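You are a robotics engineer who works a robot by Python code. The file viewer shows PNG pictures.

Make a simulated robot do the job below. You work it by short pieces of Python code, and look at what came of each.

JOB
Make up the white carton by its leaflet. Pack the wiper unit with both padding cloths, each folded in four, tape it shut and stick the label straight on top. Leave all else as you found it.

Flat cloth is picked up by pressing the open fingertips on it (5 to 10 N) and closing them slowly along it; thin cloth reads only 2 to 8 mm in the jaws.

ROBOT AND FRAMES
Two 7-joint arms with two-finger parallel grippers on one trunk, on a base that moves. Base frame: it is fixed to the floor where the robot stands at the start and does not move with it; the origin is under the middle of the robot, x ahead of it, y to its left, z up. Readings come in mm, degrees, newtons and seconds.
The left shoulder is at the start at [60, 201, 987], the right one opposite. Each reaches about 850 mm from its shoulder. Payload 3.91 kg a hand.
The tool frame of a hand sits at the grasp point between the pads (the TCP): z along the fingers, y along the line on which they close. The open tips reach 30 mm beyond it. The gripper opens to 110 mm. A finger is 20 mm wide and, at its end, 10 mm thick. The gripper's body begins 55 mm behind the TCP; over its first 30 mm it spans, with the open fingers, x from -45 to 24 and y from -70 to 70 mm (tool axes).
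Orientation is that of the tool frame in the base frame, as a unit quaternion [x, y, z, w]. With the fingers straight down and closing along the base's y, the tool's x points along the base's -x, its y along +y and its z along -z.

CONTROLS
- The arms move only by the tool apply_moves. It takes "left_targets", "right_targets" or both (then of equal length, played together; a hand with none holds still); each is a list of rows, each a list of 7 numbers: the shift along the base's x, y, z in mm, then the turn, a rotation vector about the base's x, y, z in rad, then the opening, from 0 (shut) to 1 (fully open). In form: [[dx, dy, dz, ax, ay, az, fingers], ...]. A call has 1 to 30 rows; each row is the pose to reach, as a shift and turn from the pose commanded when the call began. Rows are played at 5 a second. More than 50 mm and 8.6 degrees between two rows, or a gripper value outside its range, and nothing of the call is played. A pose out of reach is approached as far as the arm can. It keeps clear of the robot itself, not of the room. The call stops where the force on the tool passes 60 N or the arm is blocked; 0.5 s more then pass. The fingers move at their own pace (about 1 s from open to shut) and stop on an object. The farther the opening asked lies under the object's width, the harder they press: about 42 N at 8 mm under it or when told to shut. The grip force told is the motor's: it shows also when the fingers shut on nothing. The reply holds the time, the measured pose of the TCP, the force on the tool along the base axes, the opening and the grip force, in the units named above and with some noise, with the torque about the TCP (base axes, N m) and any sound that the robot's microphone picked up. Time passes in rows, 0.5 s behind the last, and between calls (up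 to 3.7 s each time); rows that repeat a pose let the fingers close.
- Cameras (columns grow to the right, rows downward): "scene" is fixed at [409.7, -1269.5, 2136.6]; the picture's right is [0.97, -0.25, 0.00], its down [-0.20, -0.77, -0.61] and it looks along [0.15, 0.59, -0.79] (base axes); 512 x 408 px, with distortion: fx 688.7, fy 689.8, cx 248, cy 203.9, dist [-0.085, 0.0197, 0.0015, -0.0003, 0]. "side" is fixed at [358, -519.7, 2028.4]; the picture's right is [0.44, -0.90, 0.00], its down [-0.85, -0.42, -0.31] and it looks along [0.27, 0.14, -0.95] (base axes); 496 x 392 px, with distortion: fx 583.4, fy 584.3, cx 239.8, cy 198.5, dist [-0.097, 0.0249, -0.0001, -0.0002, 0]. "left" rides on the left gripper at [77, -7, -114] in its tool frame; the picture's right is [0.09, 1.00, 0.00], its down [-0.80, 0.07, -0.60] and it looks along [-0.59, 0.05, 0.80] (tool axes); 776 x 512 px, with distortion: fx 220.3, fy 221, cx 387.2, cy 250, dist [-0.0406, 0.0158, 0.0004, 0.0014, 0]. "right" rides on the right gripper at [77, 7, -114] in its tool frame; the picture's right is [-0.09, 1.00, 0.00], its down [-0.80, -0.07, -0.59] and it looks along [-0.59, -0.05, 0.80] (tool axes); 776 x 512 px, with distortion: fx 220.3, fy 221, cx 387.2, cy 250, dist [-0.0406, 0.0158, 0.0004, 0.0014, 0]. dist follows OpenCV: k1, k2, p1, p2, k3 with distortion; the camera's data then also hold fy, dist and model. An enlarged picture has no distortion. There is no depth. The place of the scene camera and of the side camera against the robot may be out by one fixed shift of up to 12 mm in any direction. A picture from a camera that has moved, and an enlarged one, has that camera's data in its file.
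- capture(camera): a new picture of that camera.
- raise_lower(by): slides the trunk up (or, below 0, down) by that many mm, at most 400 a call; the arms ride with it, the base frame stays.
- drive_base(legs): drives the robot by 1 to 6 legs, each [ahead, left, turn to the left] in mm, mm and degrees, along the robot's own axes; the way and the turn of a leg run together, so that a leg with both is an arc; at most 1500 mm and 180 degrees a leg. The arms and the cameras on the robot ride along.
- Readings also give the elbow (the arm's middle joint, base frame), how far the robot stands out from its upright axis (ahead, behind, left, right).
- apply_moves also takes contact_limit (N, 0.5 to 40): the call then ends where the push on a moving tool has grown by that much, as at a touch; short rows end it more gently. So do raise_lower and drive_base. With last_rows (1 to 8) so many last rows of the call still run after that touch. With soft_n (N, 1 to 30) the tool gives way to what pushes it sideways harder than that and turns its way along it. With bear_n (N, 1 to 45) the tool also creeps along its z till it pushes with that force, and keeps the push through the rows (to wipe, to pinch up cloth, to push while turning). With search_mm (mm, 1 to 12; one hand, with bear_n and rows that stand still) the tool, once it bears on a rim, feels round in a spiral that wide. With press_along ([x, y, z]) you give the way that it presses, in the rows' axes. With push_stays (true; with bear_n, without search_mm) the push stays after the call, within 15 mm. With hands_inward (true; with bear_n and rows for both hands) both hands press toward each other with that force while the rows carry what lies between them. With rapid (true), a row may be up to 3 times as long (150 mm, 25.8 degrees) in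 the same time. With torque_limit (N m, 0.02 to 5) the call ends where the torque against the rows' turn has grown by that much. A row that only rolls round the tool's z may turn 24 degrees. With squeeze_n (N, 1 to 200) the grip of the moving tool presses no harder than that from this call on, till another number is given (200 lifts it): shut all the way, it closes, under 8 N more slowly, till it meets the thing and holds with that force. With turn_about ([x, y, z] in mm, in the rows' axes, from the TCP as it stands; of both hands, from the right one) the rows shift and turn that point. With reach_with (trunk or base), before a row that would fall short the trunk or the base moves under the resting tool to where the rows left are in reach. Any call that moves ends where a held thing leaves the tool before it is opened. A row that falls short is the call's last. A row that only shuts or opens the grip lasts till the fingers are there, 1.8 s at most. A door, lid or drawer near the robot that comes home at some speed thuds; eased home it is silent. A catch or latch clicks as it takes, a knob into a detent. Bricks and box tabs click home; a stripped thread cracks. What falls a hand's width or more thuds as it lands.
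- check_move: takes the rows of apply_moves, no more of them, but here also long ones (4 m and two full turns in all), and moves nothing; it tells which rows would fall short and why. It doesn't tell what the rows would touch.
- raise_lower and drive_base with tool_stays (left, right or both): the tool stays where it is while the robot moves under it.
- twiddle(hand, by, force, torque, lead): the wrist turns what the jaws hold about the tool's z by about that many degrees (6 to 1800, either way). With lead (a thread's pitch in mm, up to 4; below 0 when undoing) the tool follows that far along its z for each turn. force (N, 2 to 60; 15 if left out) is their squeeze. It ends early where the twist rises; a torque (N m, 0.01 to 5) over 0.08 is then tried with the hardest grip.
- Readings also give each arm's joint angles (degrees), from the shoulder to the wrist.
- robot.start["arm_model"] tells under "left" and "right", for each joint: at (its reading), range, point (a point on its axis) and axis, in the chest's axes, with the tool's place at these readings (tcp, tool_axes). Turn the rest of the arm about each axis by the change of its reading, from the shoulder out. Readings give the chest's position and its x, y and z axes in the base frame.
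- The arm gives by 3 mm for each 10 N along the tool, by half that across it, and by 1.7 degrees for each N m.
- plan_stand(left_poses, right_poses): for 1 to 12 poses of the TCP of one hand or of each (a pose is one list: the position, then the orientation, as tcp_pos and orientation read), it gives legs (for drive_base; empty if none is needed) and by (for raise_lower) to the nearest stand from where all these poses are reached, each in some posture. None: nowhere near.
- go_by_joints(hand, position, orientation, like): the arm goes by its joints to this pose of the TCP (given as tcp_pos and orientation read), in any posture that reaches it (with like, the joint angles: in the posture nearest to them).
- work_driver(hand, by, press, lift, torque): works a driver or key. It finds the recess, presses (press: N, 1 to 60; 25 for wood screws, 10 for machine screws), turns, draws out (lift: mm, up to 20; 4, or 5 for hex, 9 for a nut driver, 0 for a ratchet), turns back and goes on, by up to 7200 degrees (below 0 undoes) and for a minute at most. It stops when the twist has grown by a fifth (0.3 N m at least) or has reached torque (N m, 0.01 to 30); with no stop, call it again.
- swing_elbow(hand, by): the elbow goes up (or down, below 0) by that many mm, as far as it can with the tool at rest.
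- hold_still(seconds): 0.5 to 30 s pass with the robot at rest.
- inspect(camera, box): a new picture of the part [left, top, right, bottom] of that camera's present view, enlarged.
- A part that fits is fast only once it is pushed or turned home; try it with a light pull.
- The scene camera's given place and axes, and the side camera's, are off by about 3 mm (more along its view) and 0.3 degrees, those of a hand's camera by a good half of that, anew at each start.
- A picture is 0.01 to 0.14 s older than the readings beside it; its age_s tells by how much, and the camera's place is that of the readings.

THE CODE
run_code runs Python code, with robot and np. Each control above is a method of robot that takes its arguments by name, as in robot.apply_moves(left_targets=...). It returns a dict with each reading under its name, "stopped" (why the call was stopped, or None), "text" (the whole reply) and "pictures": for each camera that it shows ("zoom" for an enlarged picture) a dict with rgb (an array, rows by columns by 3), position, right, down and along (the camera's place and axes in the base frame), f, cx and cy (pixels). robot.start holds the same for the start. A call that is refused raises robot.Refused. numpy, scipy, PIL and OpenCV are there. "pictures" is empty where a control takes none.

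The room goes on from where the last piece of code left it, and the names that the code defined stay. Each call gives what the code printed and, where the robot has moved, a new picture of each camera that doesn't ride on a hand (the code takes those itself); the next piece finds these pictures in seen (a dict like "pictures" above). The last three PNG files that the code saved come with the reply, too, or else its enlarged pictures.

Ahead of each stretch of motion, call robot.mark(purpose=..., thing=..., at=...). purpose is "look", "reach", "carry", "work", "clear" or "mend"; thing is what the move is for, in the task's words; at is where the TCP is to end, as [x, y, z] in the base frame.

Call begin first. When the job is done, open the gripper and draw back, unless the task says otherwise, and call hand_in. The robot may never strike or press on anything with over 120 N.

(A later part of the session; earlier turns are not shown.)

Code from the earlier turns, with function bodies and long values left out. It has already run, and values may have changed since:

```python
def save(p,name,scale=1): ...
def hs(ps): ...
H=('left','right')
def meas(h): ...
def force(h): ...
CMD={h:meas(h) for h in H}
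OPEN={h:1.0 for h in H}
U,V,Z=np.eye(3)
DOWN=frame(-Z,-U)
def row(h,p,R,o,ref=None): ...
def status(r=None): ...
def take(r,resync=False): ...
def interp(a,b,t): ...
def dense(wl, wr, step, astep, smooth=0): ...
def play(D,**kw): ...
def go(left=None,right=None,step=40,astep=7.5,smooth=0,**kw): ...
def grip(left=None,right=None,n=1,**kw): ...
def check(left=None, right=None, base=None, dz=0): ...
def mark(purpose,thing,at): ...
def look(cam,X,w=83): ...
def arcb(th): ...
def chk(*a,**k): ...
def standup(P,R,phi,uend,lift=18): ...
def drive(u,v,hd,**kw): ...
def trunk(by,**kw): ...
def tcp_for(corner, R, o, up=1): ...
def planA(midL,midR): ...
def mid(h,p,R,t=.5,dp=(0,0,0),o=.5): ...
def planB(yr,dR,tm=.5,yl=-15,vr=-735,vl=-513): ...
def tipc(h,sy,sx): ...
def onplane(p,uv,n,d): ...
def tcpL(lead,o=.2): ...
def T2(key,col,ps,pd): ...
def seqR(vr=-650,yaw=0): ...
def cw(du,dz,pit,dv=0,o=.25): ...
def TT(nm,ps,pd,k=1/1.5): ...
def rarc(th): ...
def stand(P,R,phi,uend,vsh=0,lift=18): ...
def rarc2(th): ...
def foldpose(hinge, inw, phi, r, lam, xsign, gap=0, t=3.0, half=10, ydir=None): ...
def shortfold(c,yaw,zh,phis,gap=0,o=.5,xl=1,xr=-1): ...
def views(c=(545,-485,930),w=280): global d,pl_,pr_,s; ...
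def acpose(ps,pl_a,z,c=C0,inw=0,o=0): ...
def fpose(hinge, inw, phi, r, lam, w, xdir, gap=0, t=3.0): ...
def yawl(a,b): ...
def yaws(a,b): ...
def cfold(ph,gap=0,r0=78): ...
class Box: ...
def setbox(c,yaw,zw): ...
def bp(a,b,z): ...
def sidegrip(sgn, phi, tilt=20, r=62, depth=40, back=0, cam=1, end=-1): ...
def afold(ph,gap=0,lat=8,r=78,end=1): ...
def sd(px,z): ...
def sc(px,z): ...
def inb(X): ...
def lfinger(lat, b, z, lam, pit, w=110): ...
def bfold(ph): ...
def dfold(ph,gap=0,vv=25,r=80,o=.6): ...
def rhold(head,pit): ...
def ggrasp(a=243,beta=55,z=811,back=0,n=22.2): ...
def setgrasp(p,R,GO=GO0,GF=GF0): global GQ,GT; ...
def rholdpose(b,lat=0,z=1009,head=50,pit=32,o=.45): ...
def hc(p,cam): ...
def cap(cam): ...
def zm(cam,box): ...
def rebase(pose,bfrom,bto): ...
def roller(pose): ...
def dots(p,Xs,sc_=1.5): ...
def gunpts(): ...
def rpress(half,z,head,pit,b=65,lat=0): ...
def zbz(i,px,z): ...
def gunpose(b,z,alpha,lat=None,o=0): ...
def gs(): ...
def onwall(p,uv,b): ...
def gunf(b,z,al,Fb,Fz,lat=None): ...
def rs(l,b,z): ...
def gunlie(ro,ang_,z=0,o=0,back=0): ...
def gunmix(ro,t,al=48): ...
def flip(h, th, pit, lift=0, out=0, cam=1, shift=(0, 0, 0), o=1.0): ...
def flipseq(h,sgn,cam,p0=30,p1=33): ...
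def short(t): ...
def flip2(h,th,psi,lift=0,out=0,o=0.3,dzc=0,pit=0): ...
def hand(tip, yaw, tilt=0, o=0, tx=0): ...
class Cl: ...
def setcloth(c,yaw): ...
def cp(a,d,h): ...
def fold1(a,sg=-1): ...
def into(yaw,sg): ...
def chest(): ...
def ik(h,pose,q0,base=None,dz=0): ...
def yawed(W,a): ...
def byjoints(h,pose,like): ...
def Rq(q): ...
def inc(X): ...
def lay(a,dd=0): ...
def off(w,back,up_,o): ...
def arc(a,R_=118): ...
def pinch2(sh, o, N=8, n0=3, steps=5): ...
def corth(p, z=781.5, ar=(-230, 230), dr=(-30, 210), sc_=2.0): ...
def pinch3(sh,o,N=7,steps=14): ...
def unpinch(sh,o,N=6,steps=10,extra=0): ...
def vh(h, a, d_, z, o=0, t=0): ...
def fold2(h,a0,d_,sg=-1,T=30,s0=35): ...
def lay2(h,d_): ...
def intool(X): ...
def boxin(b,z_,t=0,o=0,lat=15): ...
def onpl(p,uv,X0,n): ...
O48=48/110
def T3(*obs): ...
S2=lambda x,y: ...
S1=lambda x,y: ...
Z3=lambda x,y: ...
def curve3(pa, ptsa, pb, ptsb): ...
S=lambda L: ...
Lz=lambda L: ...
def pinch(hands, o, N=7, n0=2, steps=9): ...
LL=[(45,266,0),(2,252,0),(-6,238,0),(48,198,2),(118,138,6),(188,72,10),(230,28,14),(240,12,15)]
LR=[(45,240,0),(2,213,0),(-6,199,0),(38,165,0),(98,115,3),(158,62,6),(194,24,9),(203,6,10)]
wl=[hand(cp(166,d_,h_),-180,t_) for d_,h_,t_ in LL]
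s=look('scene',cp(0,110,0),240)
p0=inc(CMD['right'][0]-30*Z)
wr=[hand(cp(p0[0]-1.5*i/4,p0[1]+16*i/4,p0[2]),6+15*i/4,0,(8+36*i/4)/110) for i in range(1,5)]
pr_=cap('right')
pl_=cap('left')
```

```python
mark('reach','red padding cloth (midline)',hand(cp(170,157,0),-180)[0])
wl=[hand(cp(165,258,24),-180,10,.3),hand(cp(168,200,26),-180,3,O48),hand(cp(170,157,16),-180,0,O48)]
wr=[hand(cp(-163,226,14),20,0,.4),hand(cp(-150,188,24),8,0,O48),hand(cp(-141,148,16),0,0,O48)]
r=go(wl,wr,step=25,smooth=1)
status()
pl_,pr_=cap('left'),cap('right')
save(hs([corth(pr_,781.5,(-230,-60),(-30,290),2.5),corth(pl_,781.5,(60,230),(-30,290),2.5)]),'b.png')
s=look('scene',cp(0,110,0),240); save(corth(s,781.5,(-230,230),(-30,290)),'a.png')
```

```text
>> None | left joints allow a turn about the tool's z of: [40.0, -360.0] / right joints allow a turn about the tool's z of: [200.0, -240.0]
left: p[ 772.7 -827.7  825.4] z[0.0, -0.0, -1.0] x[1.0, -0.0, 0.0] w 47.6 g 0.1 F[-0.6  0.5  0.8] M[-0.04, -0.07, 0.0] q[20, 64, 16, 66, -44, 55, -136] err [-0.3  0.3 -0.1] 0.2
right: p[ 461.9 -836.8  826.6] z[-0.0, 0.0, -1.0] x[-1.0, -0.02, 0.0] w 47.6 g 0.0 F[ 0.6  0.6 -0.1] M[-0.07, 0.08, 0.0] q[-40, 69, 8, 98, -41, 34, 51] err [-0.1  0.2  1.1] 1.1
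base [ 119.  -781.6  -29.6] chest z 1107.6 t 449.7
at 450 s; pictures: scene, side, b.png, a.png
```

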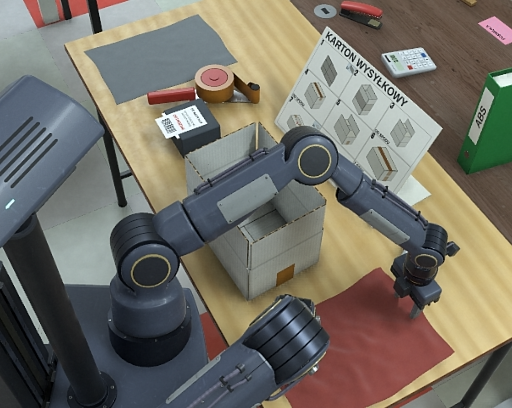

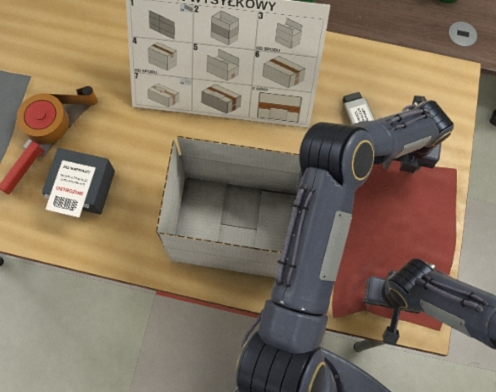

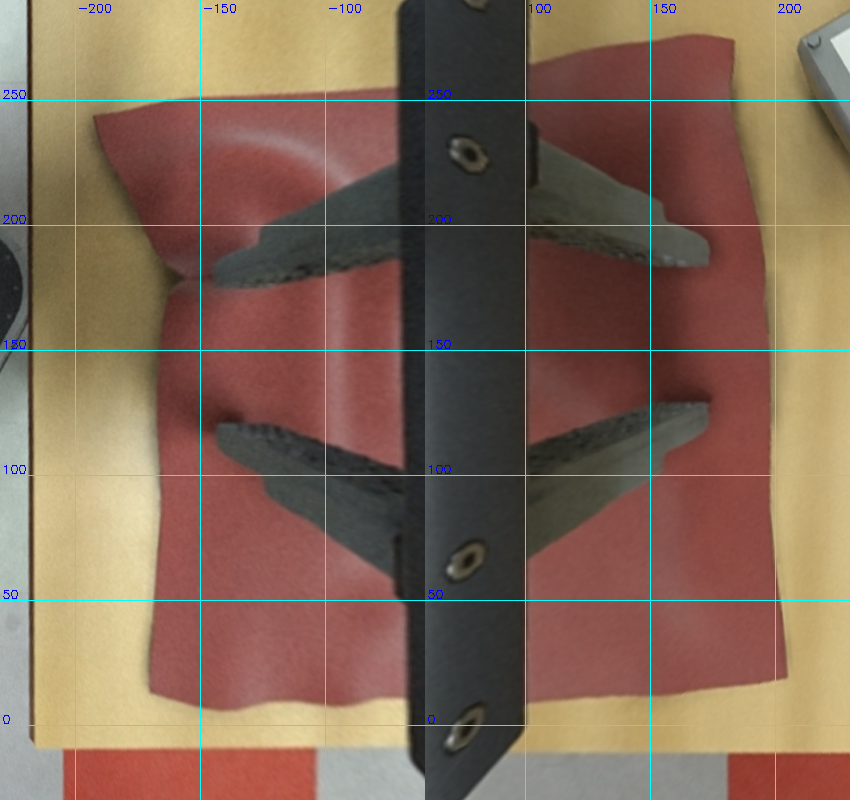

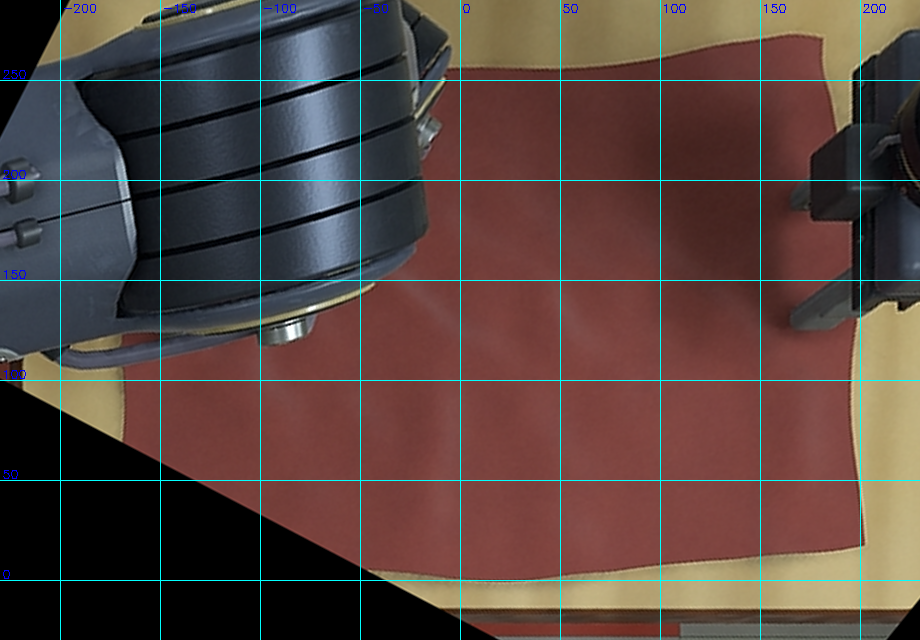

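```python
AL,AR,DL,DR=169,-139,159,151
r=go([hand(cp(AL,DL,-0.5),-180,0,O48)],[hand(cp(AR,DR,0.4),0,0,O48)],step=8)
r=pinch(H,O48,7,steps=9)
CMD['left']=(meas('left')[0]-0.42*force('left')[2]*Z,hand((0,0,0),-180)[1]); CMD['right']=(meas('right')[0]-0.42*force('right')[2]*Z,DOWN)
status()
pl_,pr_=cap('left'),cap('right'); save(hs([pl_,pr_]),'c.png')
FF=[(168,40,0,165,-147),(182,140,0,156,-162),(172,122,4,154,-166),(130,75,14,152,-168),(92,38,21,152,-168),(56,15,26,152,-168)]
wl=[hand(cp(al,d_,h_),-180,-t_) for d_,h_,t_,al,ar in FF]; wr=[hand(cp(ar,d_-4,h_),0,t_) for d_,h_,t_,al,ar in FF]
print(chk(wl,wr))
```

```text
>> None | left joints allow a turn about the tool's z of: [40.0, -360.0] / right joints allow a turn about the tool's z of: [200.0, -240.0]
>> None | left joints allow a turn about the tool's z of: [40.0, -360.0] / right joints allow a turn about the tool's z of: [200.0, -240.0]
left: p[ 772.6 -825.2  811.5] z[0.01, -0.0, -1.0] x[1.0, 0.0, 0.01] w 2.5 g 8.4 F[-0.6  2.1  6.9] M[0.05, 0.01, 0.0] q[20, 66, 16, 66, -44, 53, -136] err [0.  0.  2.9] 0.3
right: p[ 464.  -833.   812.1] z[0.0, 0.0, -1.0] x[-1.0, -0.01, -0.0] w 2.5 g 11.0 F[1.5 1.4 6.7] M[-0.05, 0.06, -0.01] q[-40, 72, 7, 97, -41, 33, 52] err [0.  0.  2.8] 0.7
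base [ 119.  -781.6  -29.6] chest z 1107.6 t 460.3
every row is in reach
at 460 s; pictures: scene, side, c.png
```

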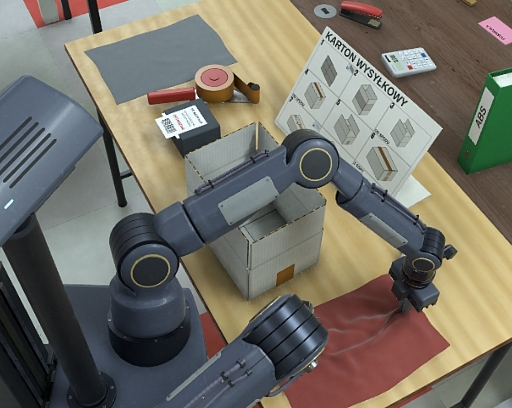

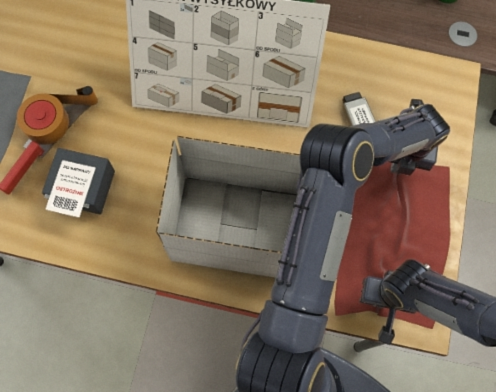

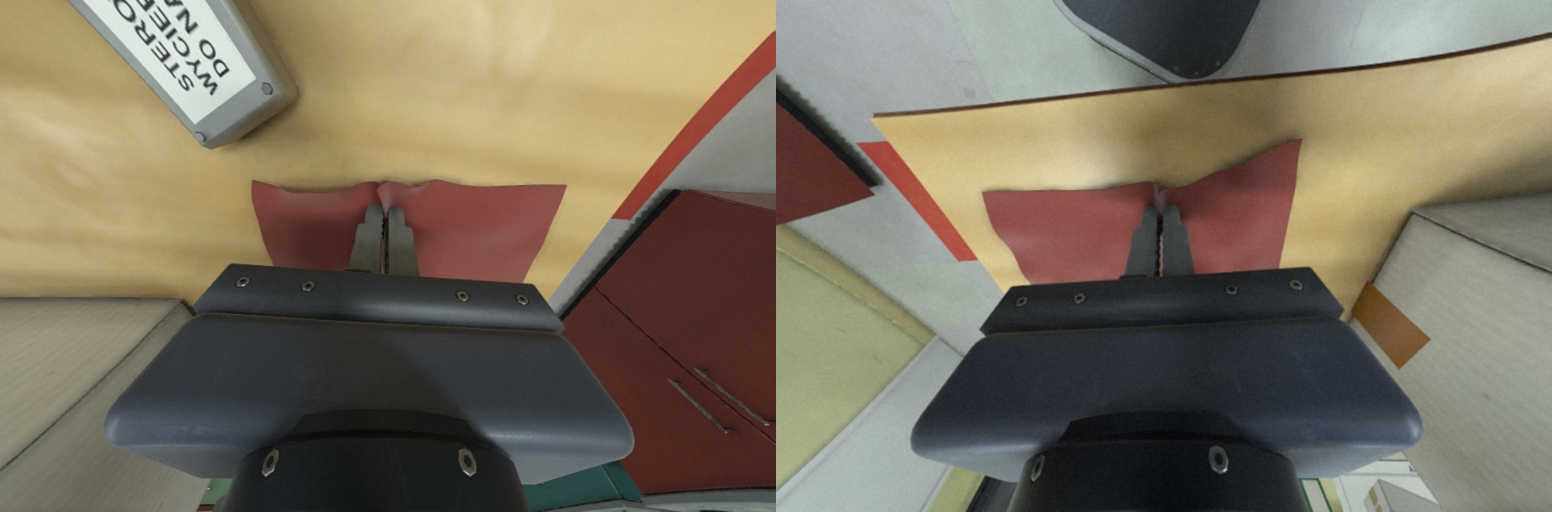

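```python
mark('work','red padding cloth (fold in half)',wl[-1][0])
r=go(wl[:2],wr[:2],step=25,smooth=1,squeeze_n=45)
status()
pl_,pr_=cap('left'),cap('right'); save(hs([pl_,pr_]),'c.png')
s=look('scene',cp(0,150,60),240); save(s,'a.png',2)
```

```text
>> None | left joints allow a turn about the tool's z of: [40.0, -350.0] / right joints allow a turn about the tool's z of: [180.0, -250.0]
left: p[ 758.  -803.6  948.8] z[0.01, -0.0, -1.0] x[1.0, -0.0, 0.01] w 2.5 g 7.9 F[-0.1  0.   0.5] M[0.0, 0.0, -0.01] q[20, 48, 20, 74, -39, 63, -138] err [-1.  -0.6 -0.7] 0.4
right: p[ 440.9 -807.6  949.9] z[0.0, -0.0, -1.0] x[-1.0, -0.01, -0.0] w 2.5 g 10.7 F[0.7 0.4 0.1] M[-0.05, 0.06, 0.0] q[-44, 54, 15, 101, -32, 49, 51] err [-0.1 -0.6  0.4] 0.6
base [ 119.  -781.6  -29.6] chest z 1107.5 t 462.0
at 464 s; pictures: scene, side, c.png, a.png
```

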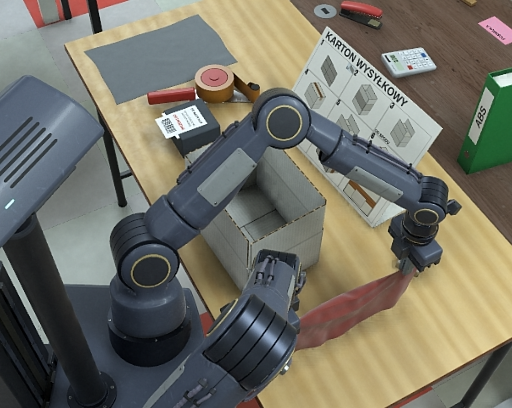

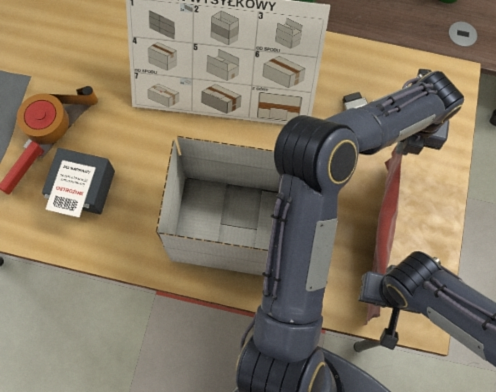

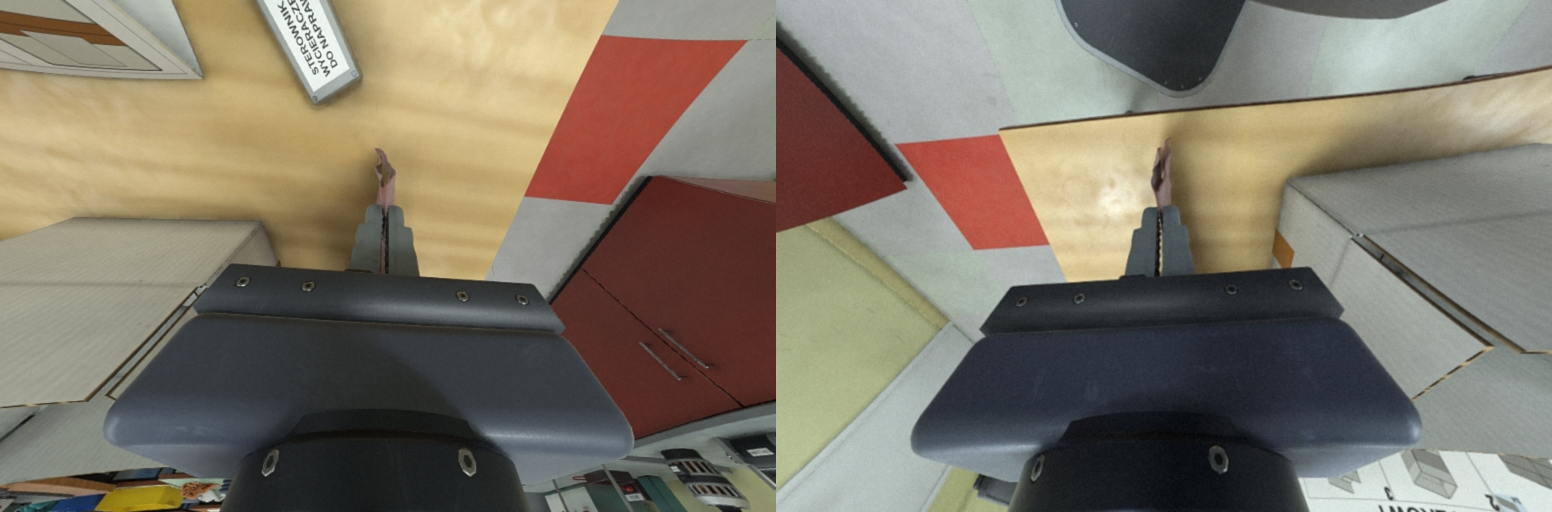

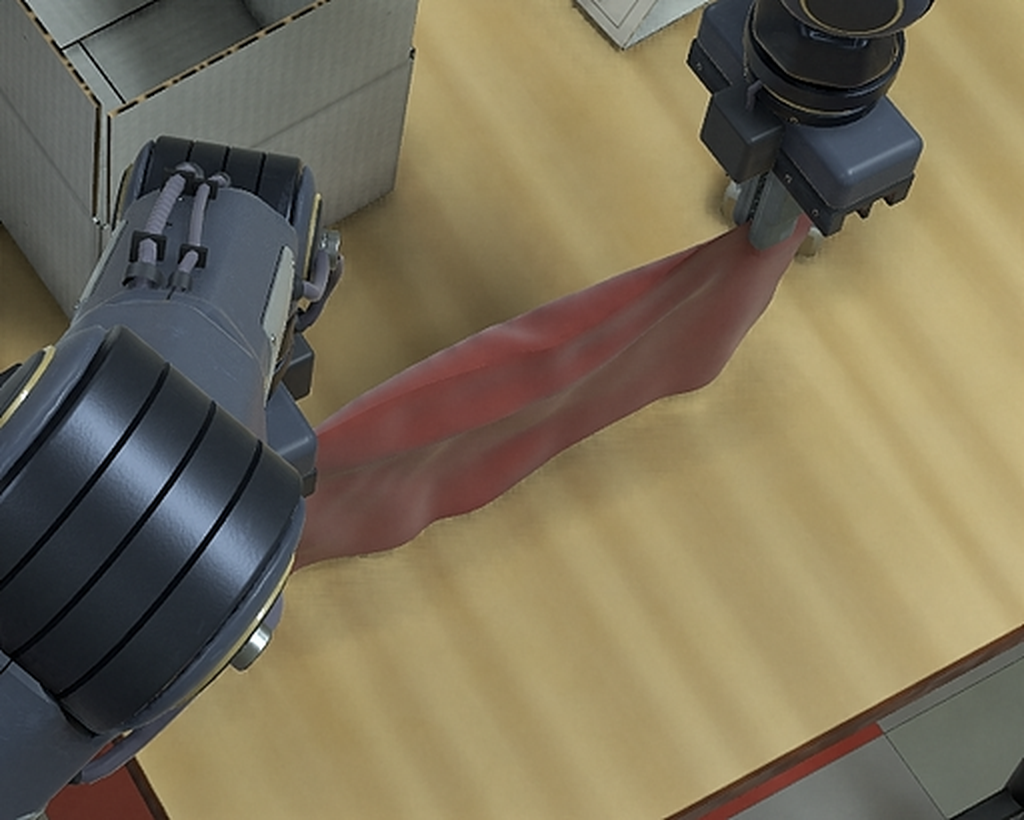

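```python
r=go(wl[2:],wr[2:],step=25,astep=5,smooth=1)
s=look('scene',cp(0,110,0),240); save(s,'a.png',2)
o1=26/110; OW=104/110
wl2=[hand(cp(152,56,15),-180,-26,o1),hand(cp(150,46,28),-180,-24,o1),hand(cp(146,44,60),-180,-18,.3),hand(cp(90,70,95),-140,-6,.6),hand(cp(5,94,70),-90,0,OW)]
wr2=[hand(cp(-168,52,15),0,26,o1),hand(cp(-168,40,28),0,26,o1),hand(cp(-168,30,60),0,24,.3),hand(cp(-185,10,140),0,15,.3),hand(cp(-200,-5,230),0,5,.3)]
print(chk(wl2,wr2)); status()
pl_,pr_=cap('left'),cap('right'); save(hs([pl_,pr_]),'c.png')
```

```text
>> None | left joints allow a turn about the tool's z of: [40.0, -310.0] / right joints allow a turn about the tool's z of: [240.0, -210.0]
every row is in reach
left: p[ 754.7 -942.9  820.2] z[0.0, 0.44, -0.9] x[1.0, -0.0, 0.0] w 2.5 g 8.5 F[-0.7 -0.2  0.2] M[-0.0, -0.06, -0.03] q[-4, 90, 8, 26, -48, 88, -131] err [-0.3 -0.8 -1.3] 0.3
right: p[ 435.4 -947.   821. ] z[0.0, 0.44, -0.9] x[-1.0, -0.02, -0.01] w 2.5 g 11.0 F[0.4 0.5 0.5] M[-0.09, 0.04, 0.05] q[3, 64, 23, 108, -37, 26, 16] err [ 0.4 -0.8 -0.5] 1.0
base [ 119.  -781.7  -29.6] chest z 1107.4 t 466.6
at 467 s; pictures: scene, side, a.png, c.png
```

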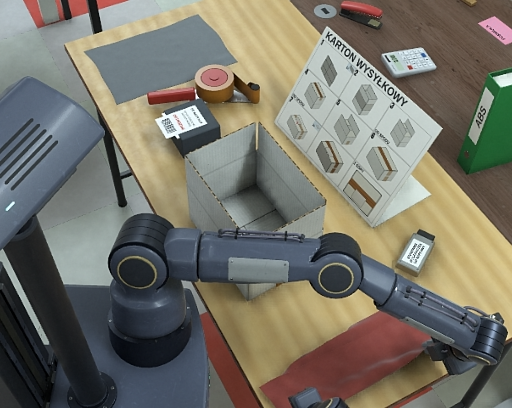

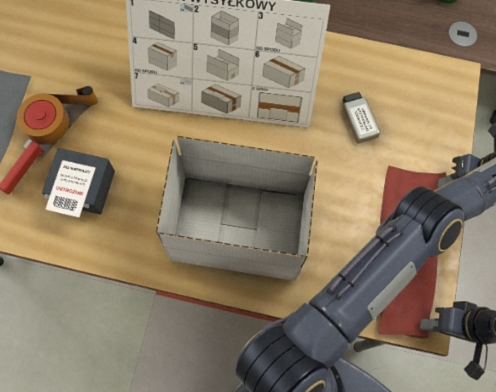

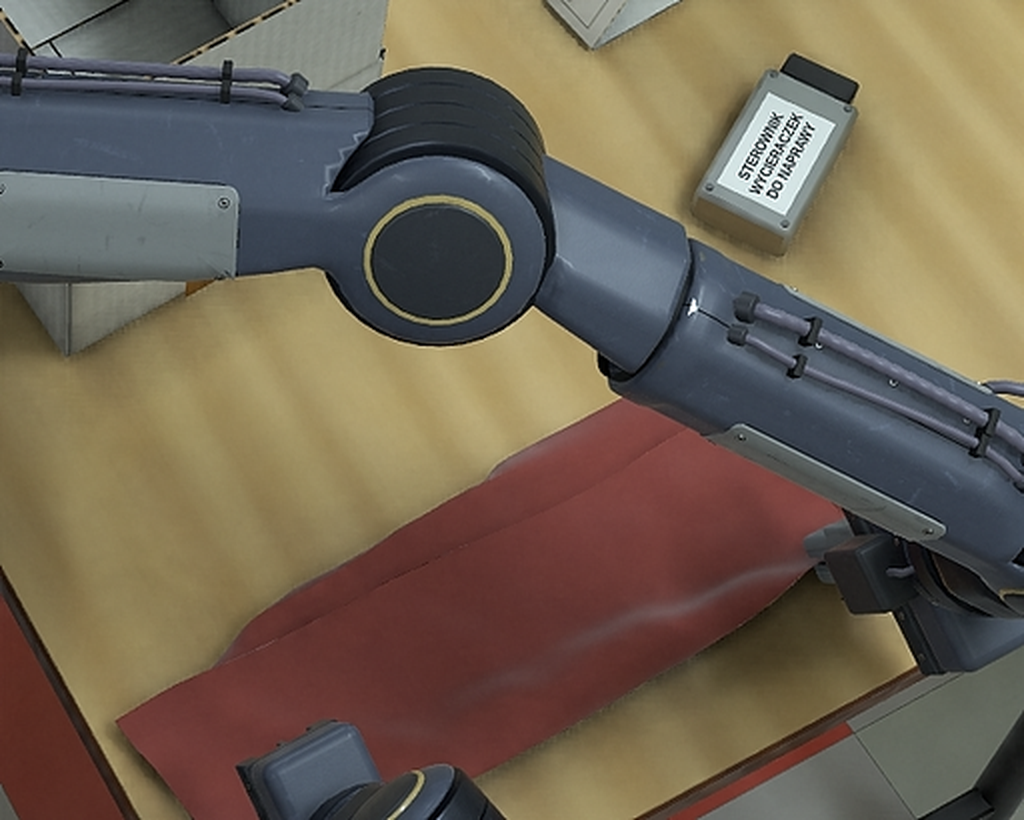

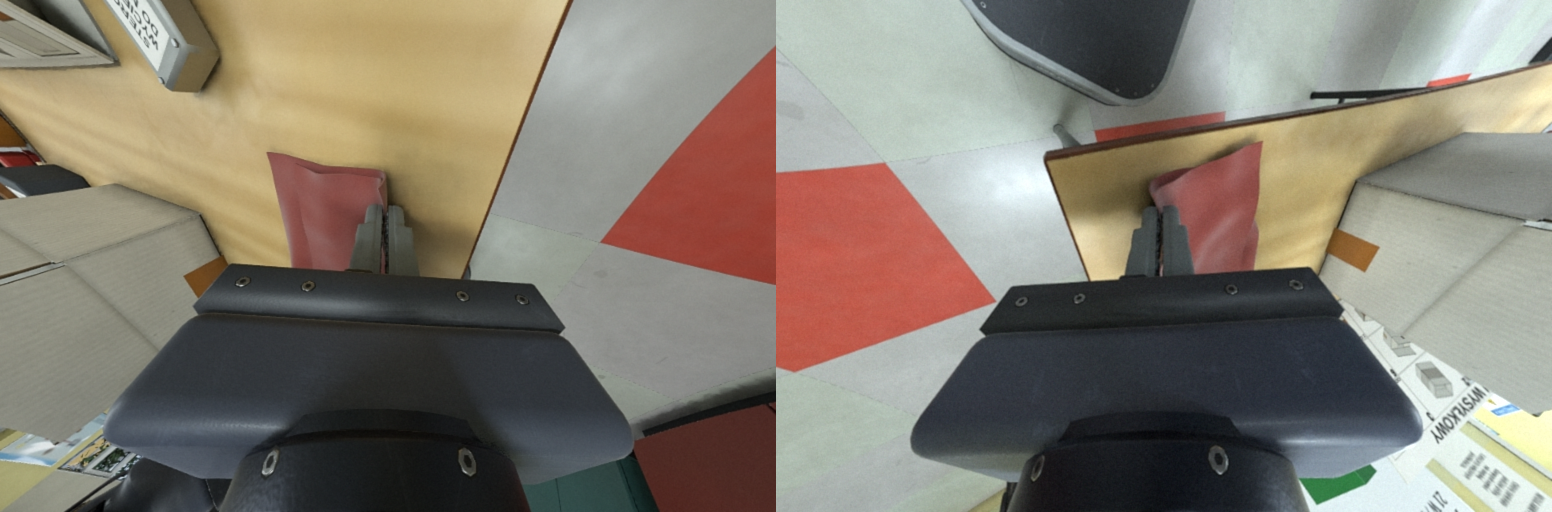

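```python
z1=look('scene',cp(-110,150,0),100); z2=look('side',cp(-110,130,0),110); save(hs([z1,z2]),'a.png',1.5)
save(zm('right',[360,120,510,270]),'b.png',1.3); save(corth(s,781.5,(-230,230),(-30,220)),'c.png')
```

```text
at 467 s; pictures: a.png, b.png, c.png
```

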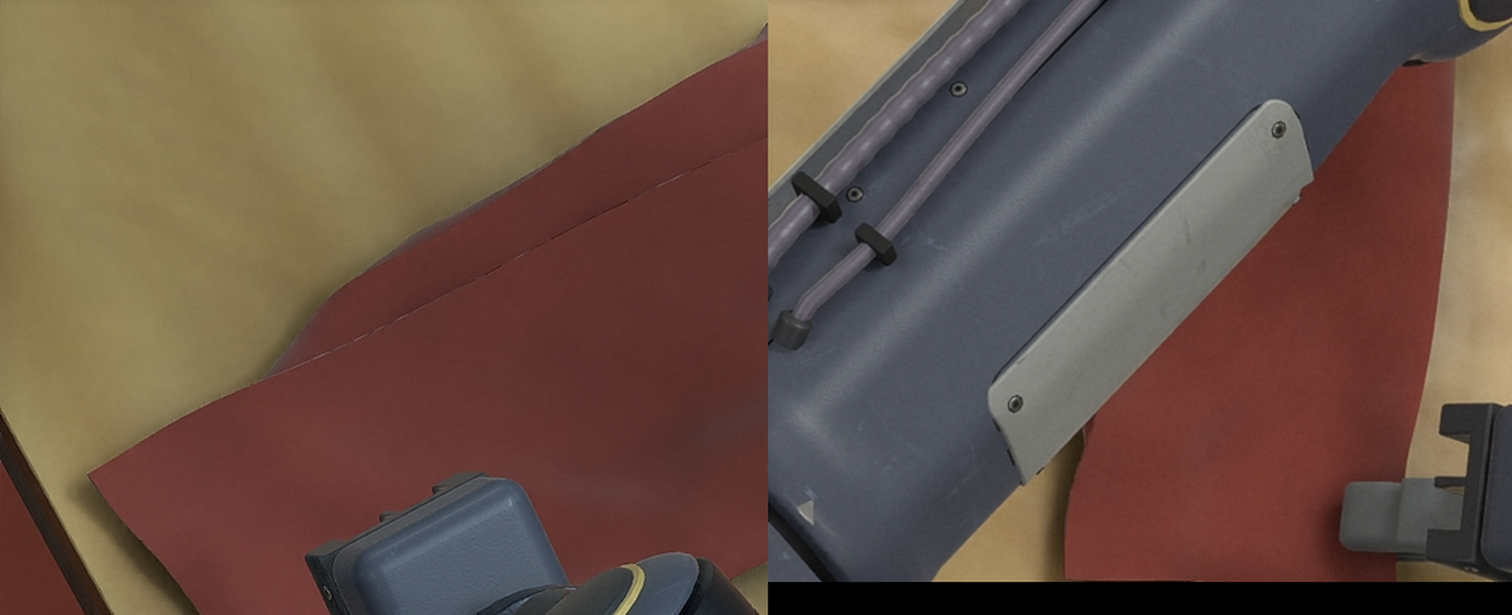

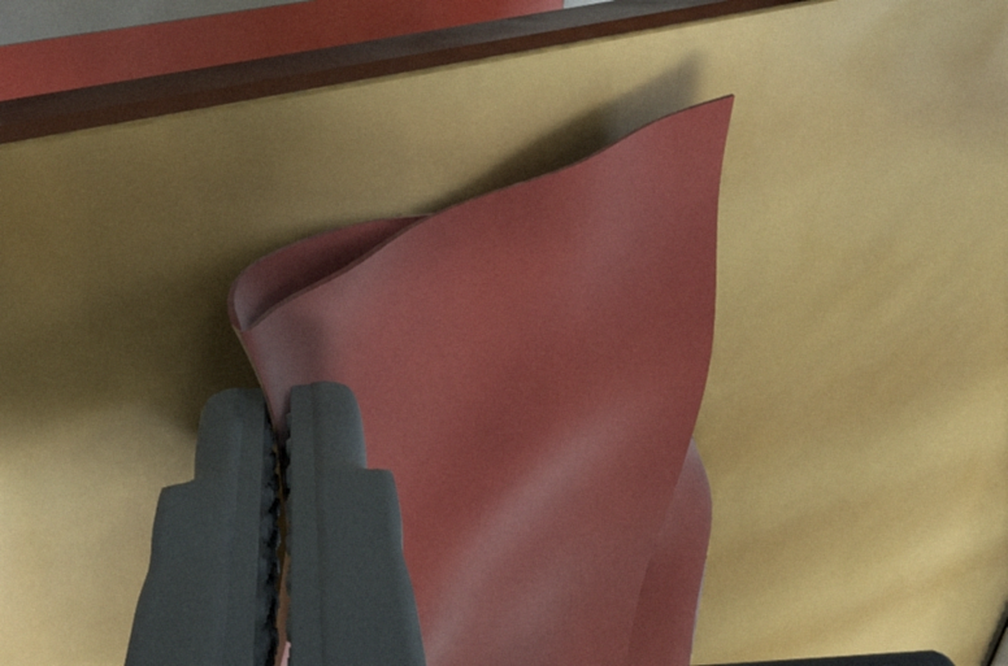

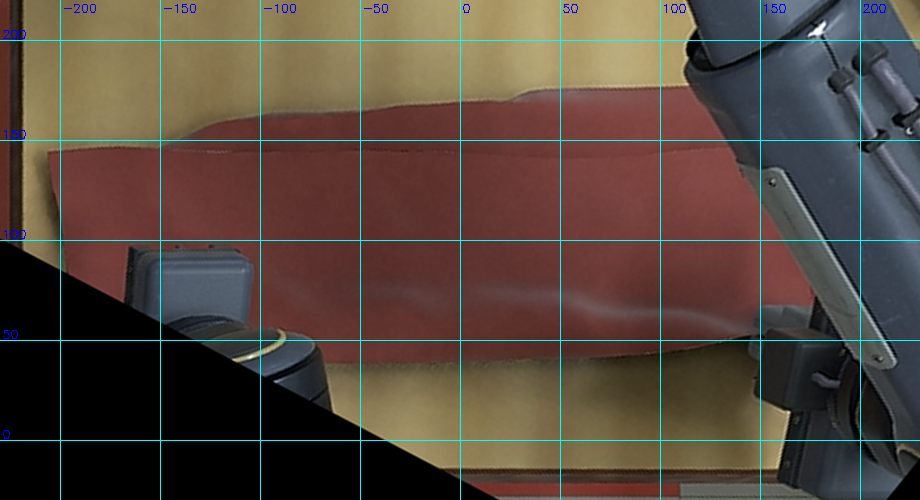

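```python
FF=[(85,50,20),(135,115,8),(180,152,0),(192,150,0),(168,130,3),(138,102,9),(104,62,17),(76,32,23),(56,15,26)]
wl=[hand(cp(153,d_,h_),-180,-t_) for d_,h_,t_ in FF]; wr=[hand(cp(-169,d_-4,h_),0,t_) for d_,h_,t_ in FF]
print(chk(wl,wr))
mark('mend','red padding cloth (lay the fold again)',wl[-1][0])
r=go(wl[:4],wr[:4],step=28,astep=6,smooth=1)
pl_,pr_=cap('left'),cap('right'); save(hs([zm('left',[330,120,450,230]),zm('right',[330,120,450,230])]),'c.png')
s=look('scene',cp(0,150,60),240); save(s,'a.png',2); status()
```

```text
every row is in reach
>> None | left joints allow a turn about the tool's z of: [40.0, -350.0] / right joints allow a turn about the tool's z of: [180.0, -250.0]
left: p[ 755.3 -792.8  958.2] z[0.0, 0.0, -1.0] x[1.0, -0.01, 0.0] w 2.5 g 8.4 F[-0.4  0.2  0.5] M[0.0, -0.03, -0.01] q[20, 46, 19, 75, -38, 64, -140] err [-0.7  0.2 -1.3] 0.5
right: p[ 434.8 -796.7  959.4] z[0.0, 0.0, -1.0] x[-1.0, -0.01, -0.0] w 2.5 g 10.1 F[ 0.5 -0.   0.1] M[0.01, 0.04, 0.01] q[-44, 53, 17, 101, -33, 50, 53] err [ 0.8  0.3 -0.1] 0.7
base [ 119.  -781.6  -29.6] chest z 1108.2 t 468.7
at 471 s; pictures: scene, side, c.png, a.png
```

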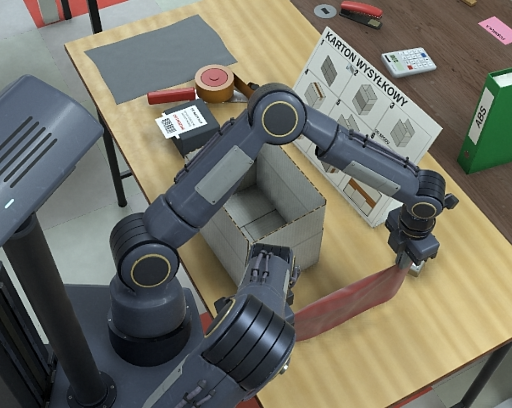

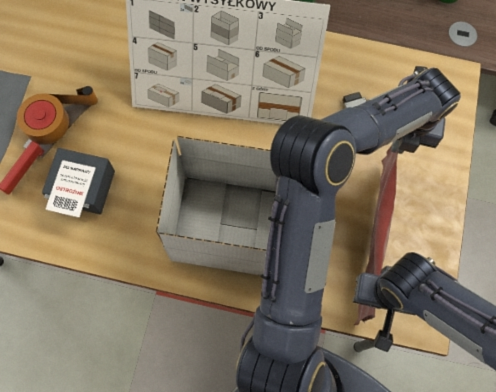

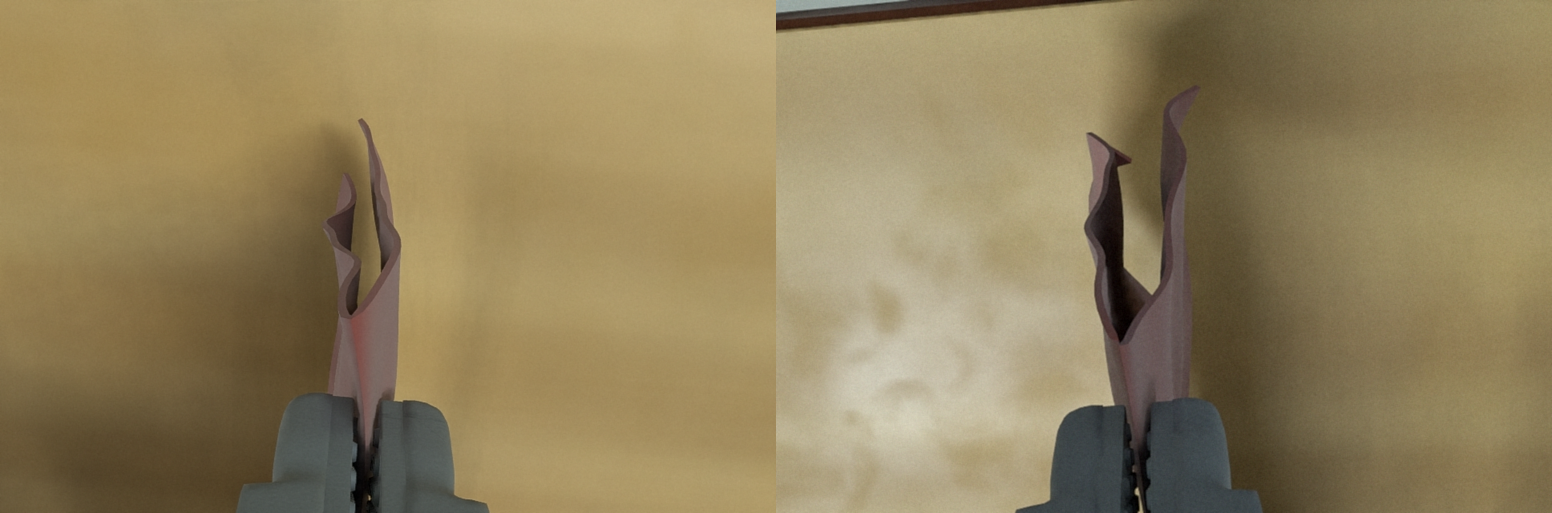

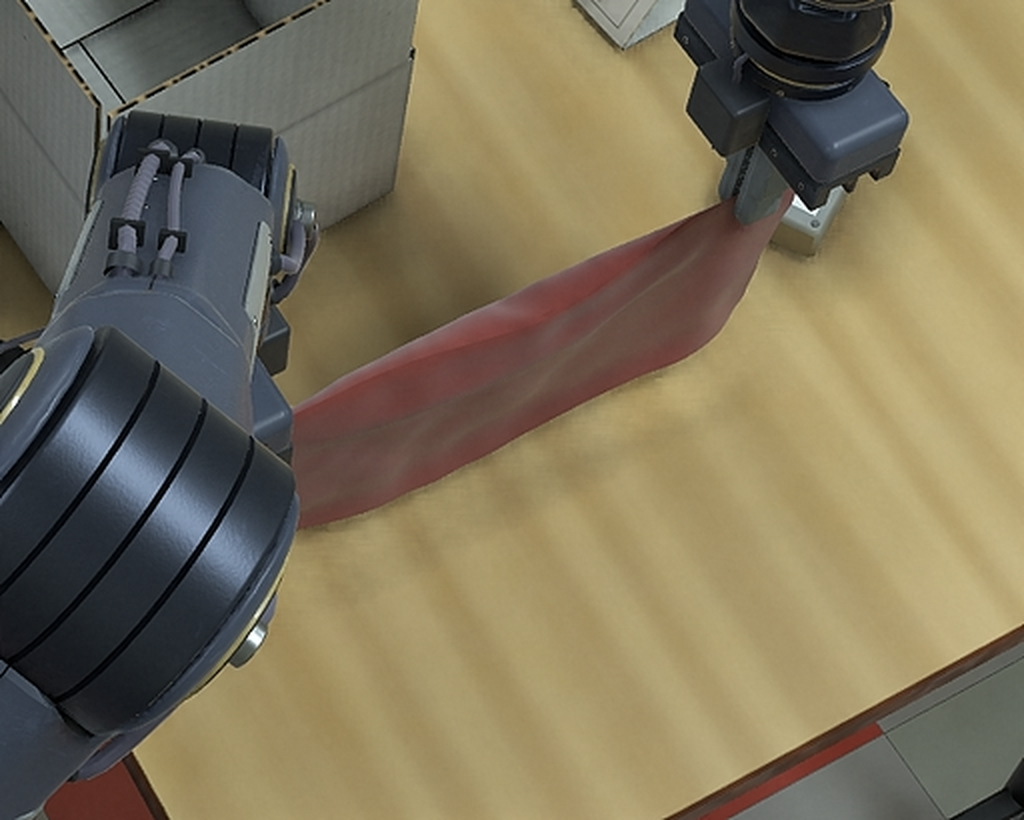

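```python
FF=[(186,138,0),(160,127,3),(135,104,9),(104,62,17),(76,32,23),(56,15,26)]
wl=[hand(cp(153,d_,h_),-180,-t_) for d_,h_,t_ in FF]; wr=[hand(cp(-169,d_-4,h_),0,t_) for d_,h_,t_ in FF]
r=go(wl,wr,step=22,astep=5,smooth=1)
s=look('scene',cp(0,110,0),240); save(s,'a.png',2); save(corth(s,781.5,(-230,230),(-30,220)),'b.png')
pl_,pr_=cap('left'),cap('right'); save(hs([pl_,pr_]),'c.png')
```

```text
>> None | left joints allow a turn about the tool's z of: [40.0, -310.0] / right joints allow a turn about the tool's z of: [240.0, -210.0]
at 474 s; pictures: scene, side, a.png, b.png, c.png
```

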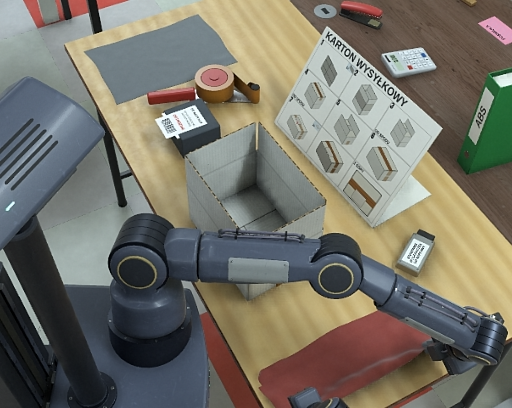

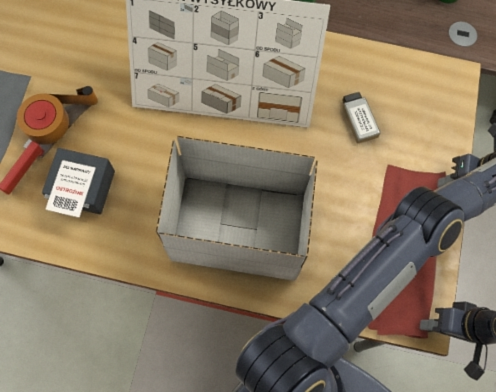

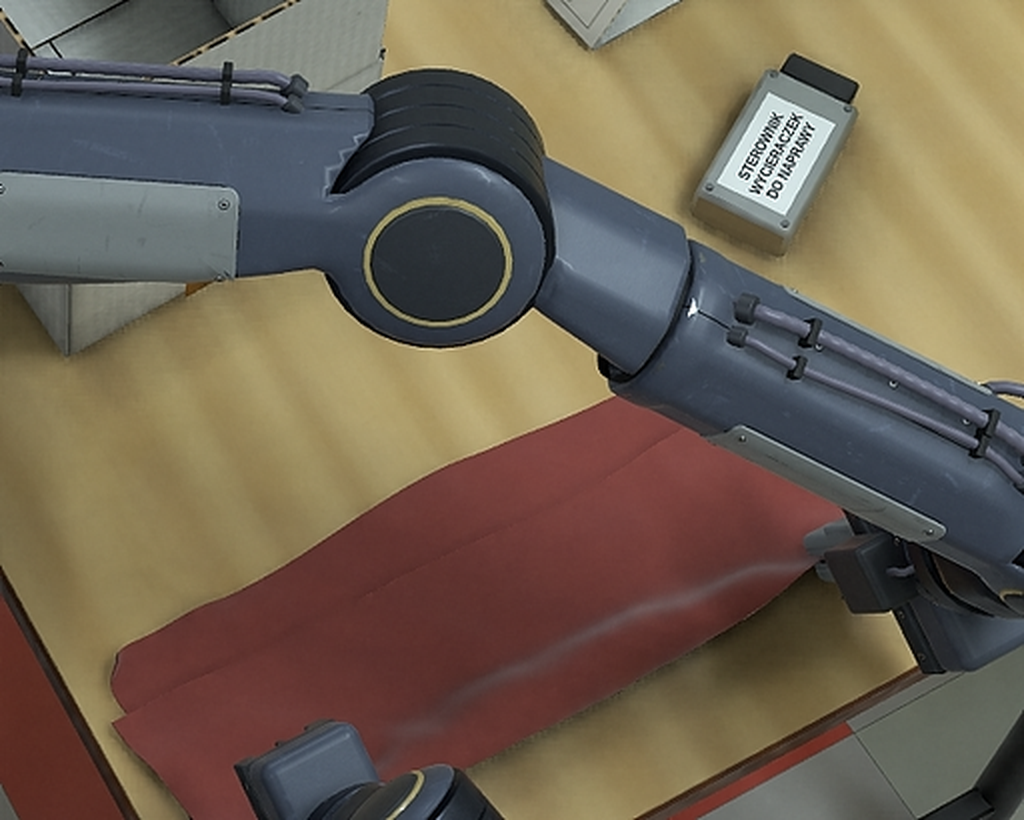

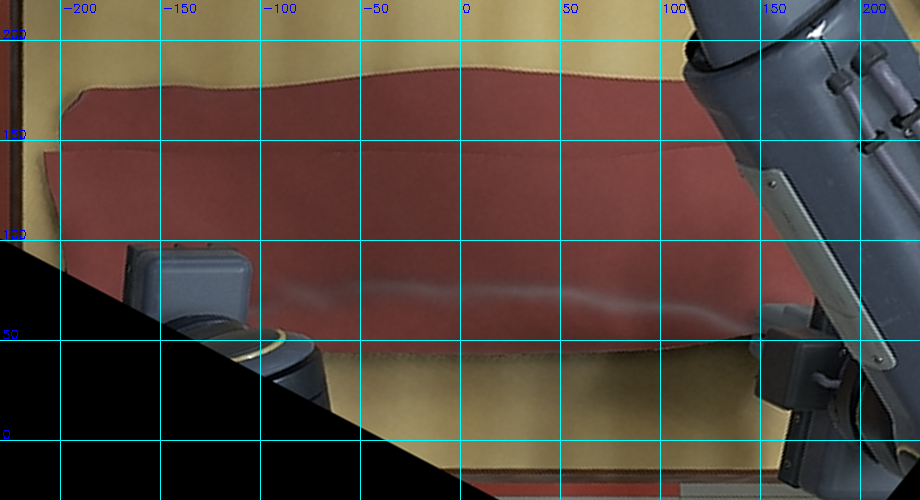

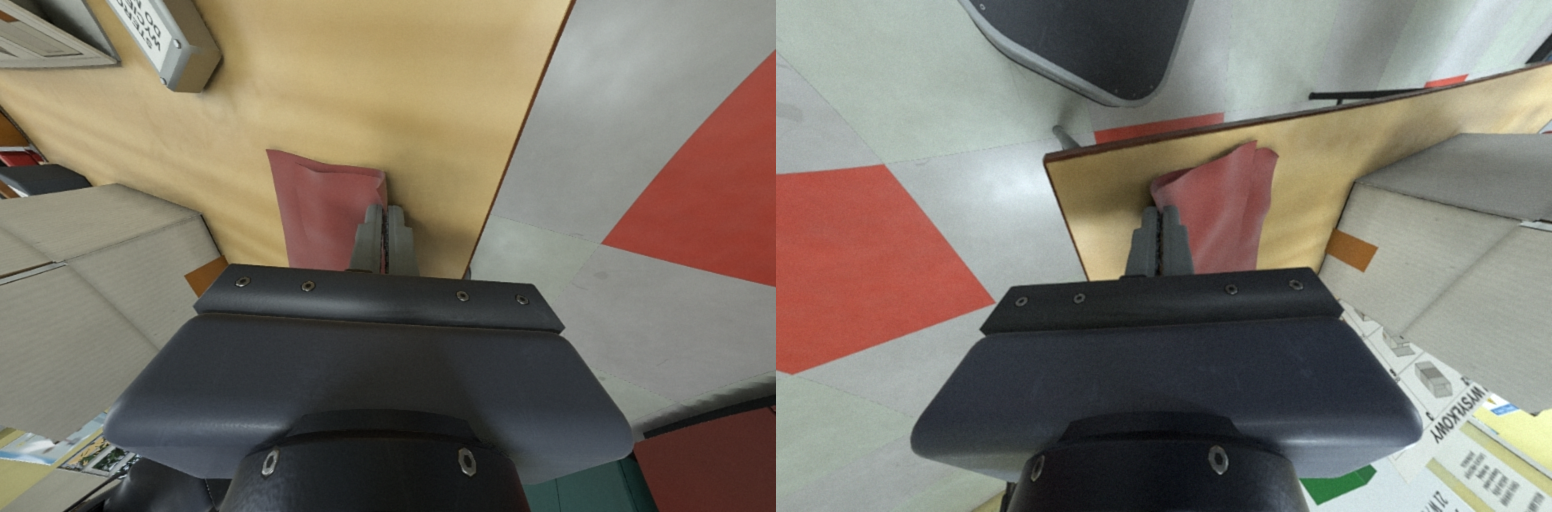

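```python
wl2=[hand(cp(153,56,15),-180,-26,o1),hand(cp(151,46,28),-180,-24,o1),hand(cp(146,44,60),-180,-18,.3),hand(cp(90,70,90),-140,-6,.6),hand(cp(3,96,60),-90,0,OW)]
wr2=[hand(cp(-169,52,15),0,26,o1),hand(cp(-169,40,28),0,26,o1),hand(cp(-169,30,60),0,24,.3),hand(cp(-185,10,140),0,15,.3),hand(cp(-200,-5,230),0,5,.3)]
mark('clear','red padding cloth',wl2[2][0])
r=go(wl2[:1],wr2[:1])
r=go(wl2[1:3],wr2[1:3],step=15,smooth=1)
mark('reach','red padding cloth (second fold)',hand(cp(3,96,0),-90)[0])
r=go(wl2[3:],wr2[3:],step=35,smooth=1)
status()
pl_=cap('left'); s=look('scene',cp(0,110,0),240); save(s,'a.png',2); save(corth(pl_,781.5,(-230,230),(-30,220)),'c.png')
```

```text
>> None | left joints allow a turn about the tool's z of: [40.0, -310.0] / right joints allow a turn about the tool's z of: [240.0, -210.0]
>> None | left joints allow a turn about the tool's z of: [40.0, -320.0] / right joints allow a turn about the tool's z of: [240.0, -210.0]
>> None | left joints allow a turn about the tool's z of: [160.0, -270.0] / right joints allow a turn about the tool's z of: [230.0, -230.0]
left: p[ 604.9 -889.6  869.3] z[0.0, 0.0, -1.0] x[0.0, 1.0, 0.0] w 103.5 g 0.0 F[-0.5 -0.1  0.1] M[0.02, -0.07, 0.0] q[-7, 50, -3, 99, -31, 37, -30] err [-1.1 -0.6 -0.2] 0.2
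right: p[ 404.  -993.3 1038.9] z[0.0, 0.09, -1.0] x[-1.0, -0.01, -0.01] w 32.4 g 0.1 F[0.3 0.5 0. ] M[-0.07, 0.03, 0.01] q[-7, 28, 31, 113, -29, 58, 25] err [ 1.  -0.6 -0.5] 0.7
base [ 119.  -781.6  -29.6] chest z 1107.3 t 479.8
at 480 s; pictures: scene, side, a.png, c.png
```

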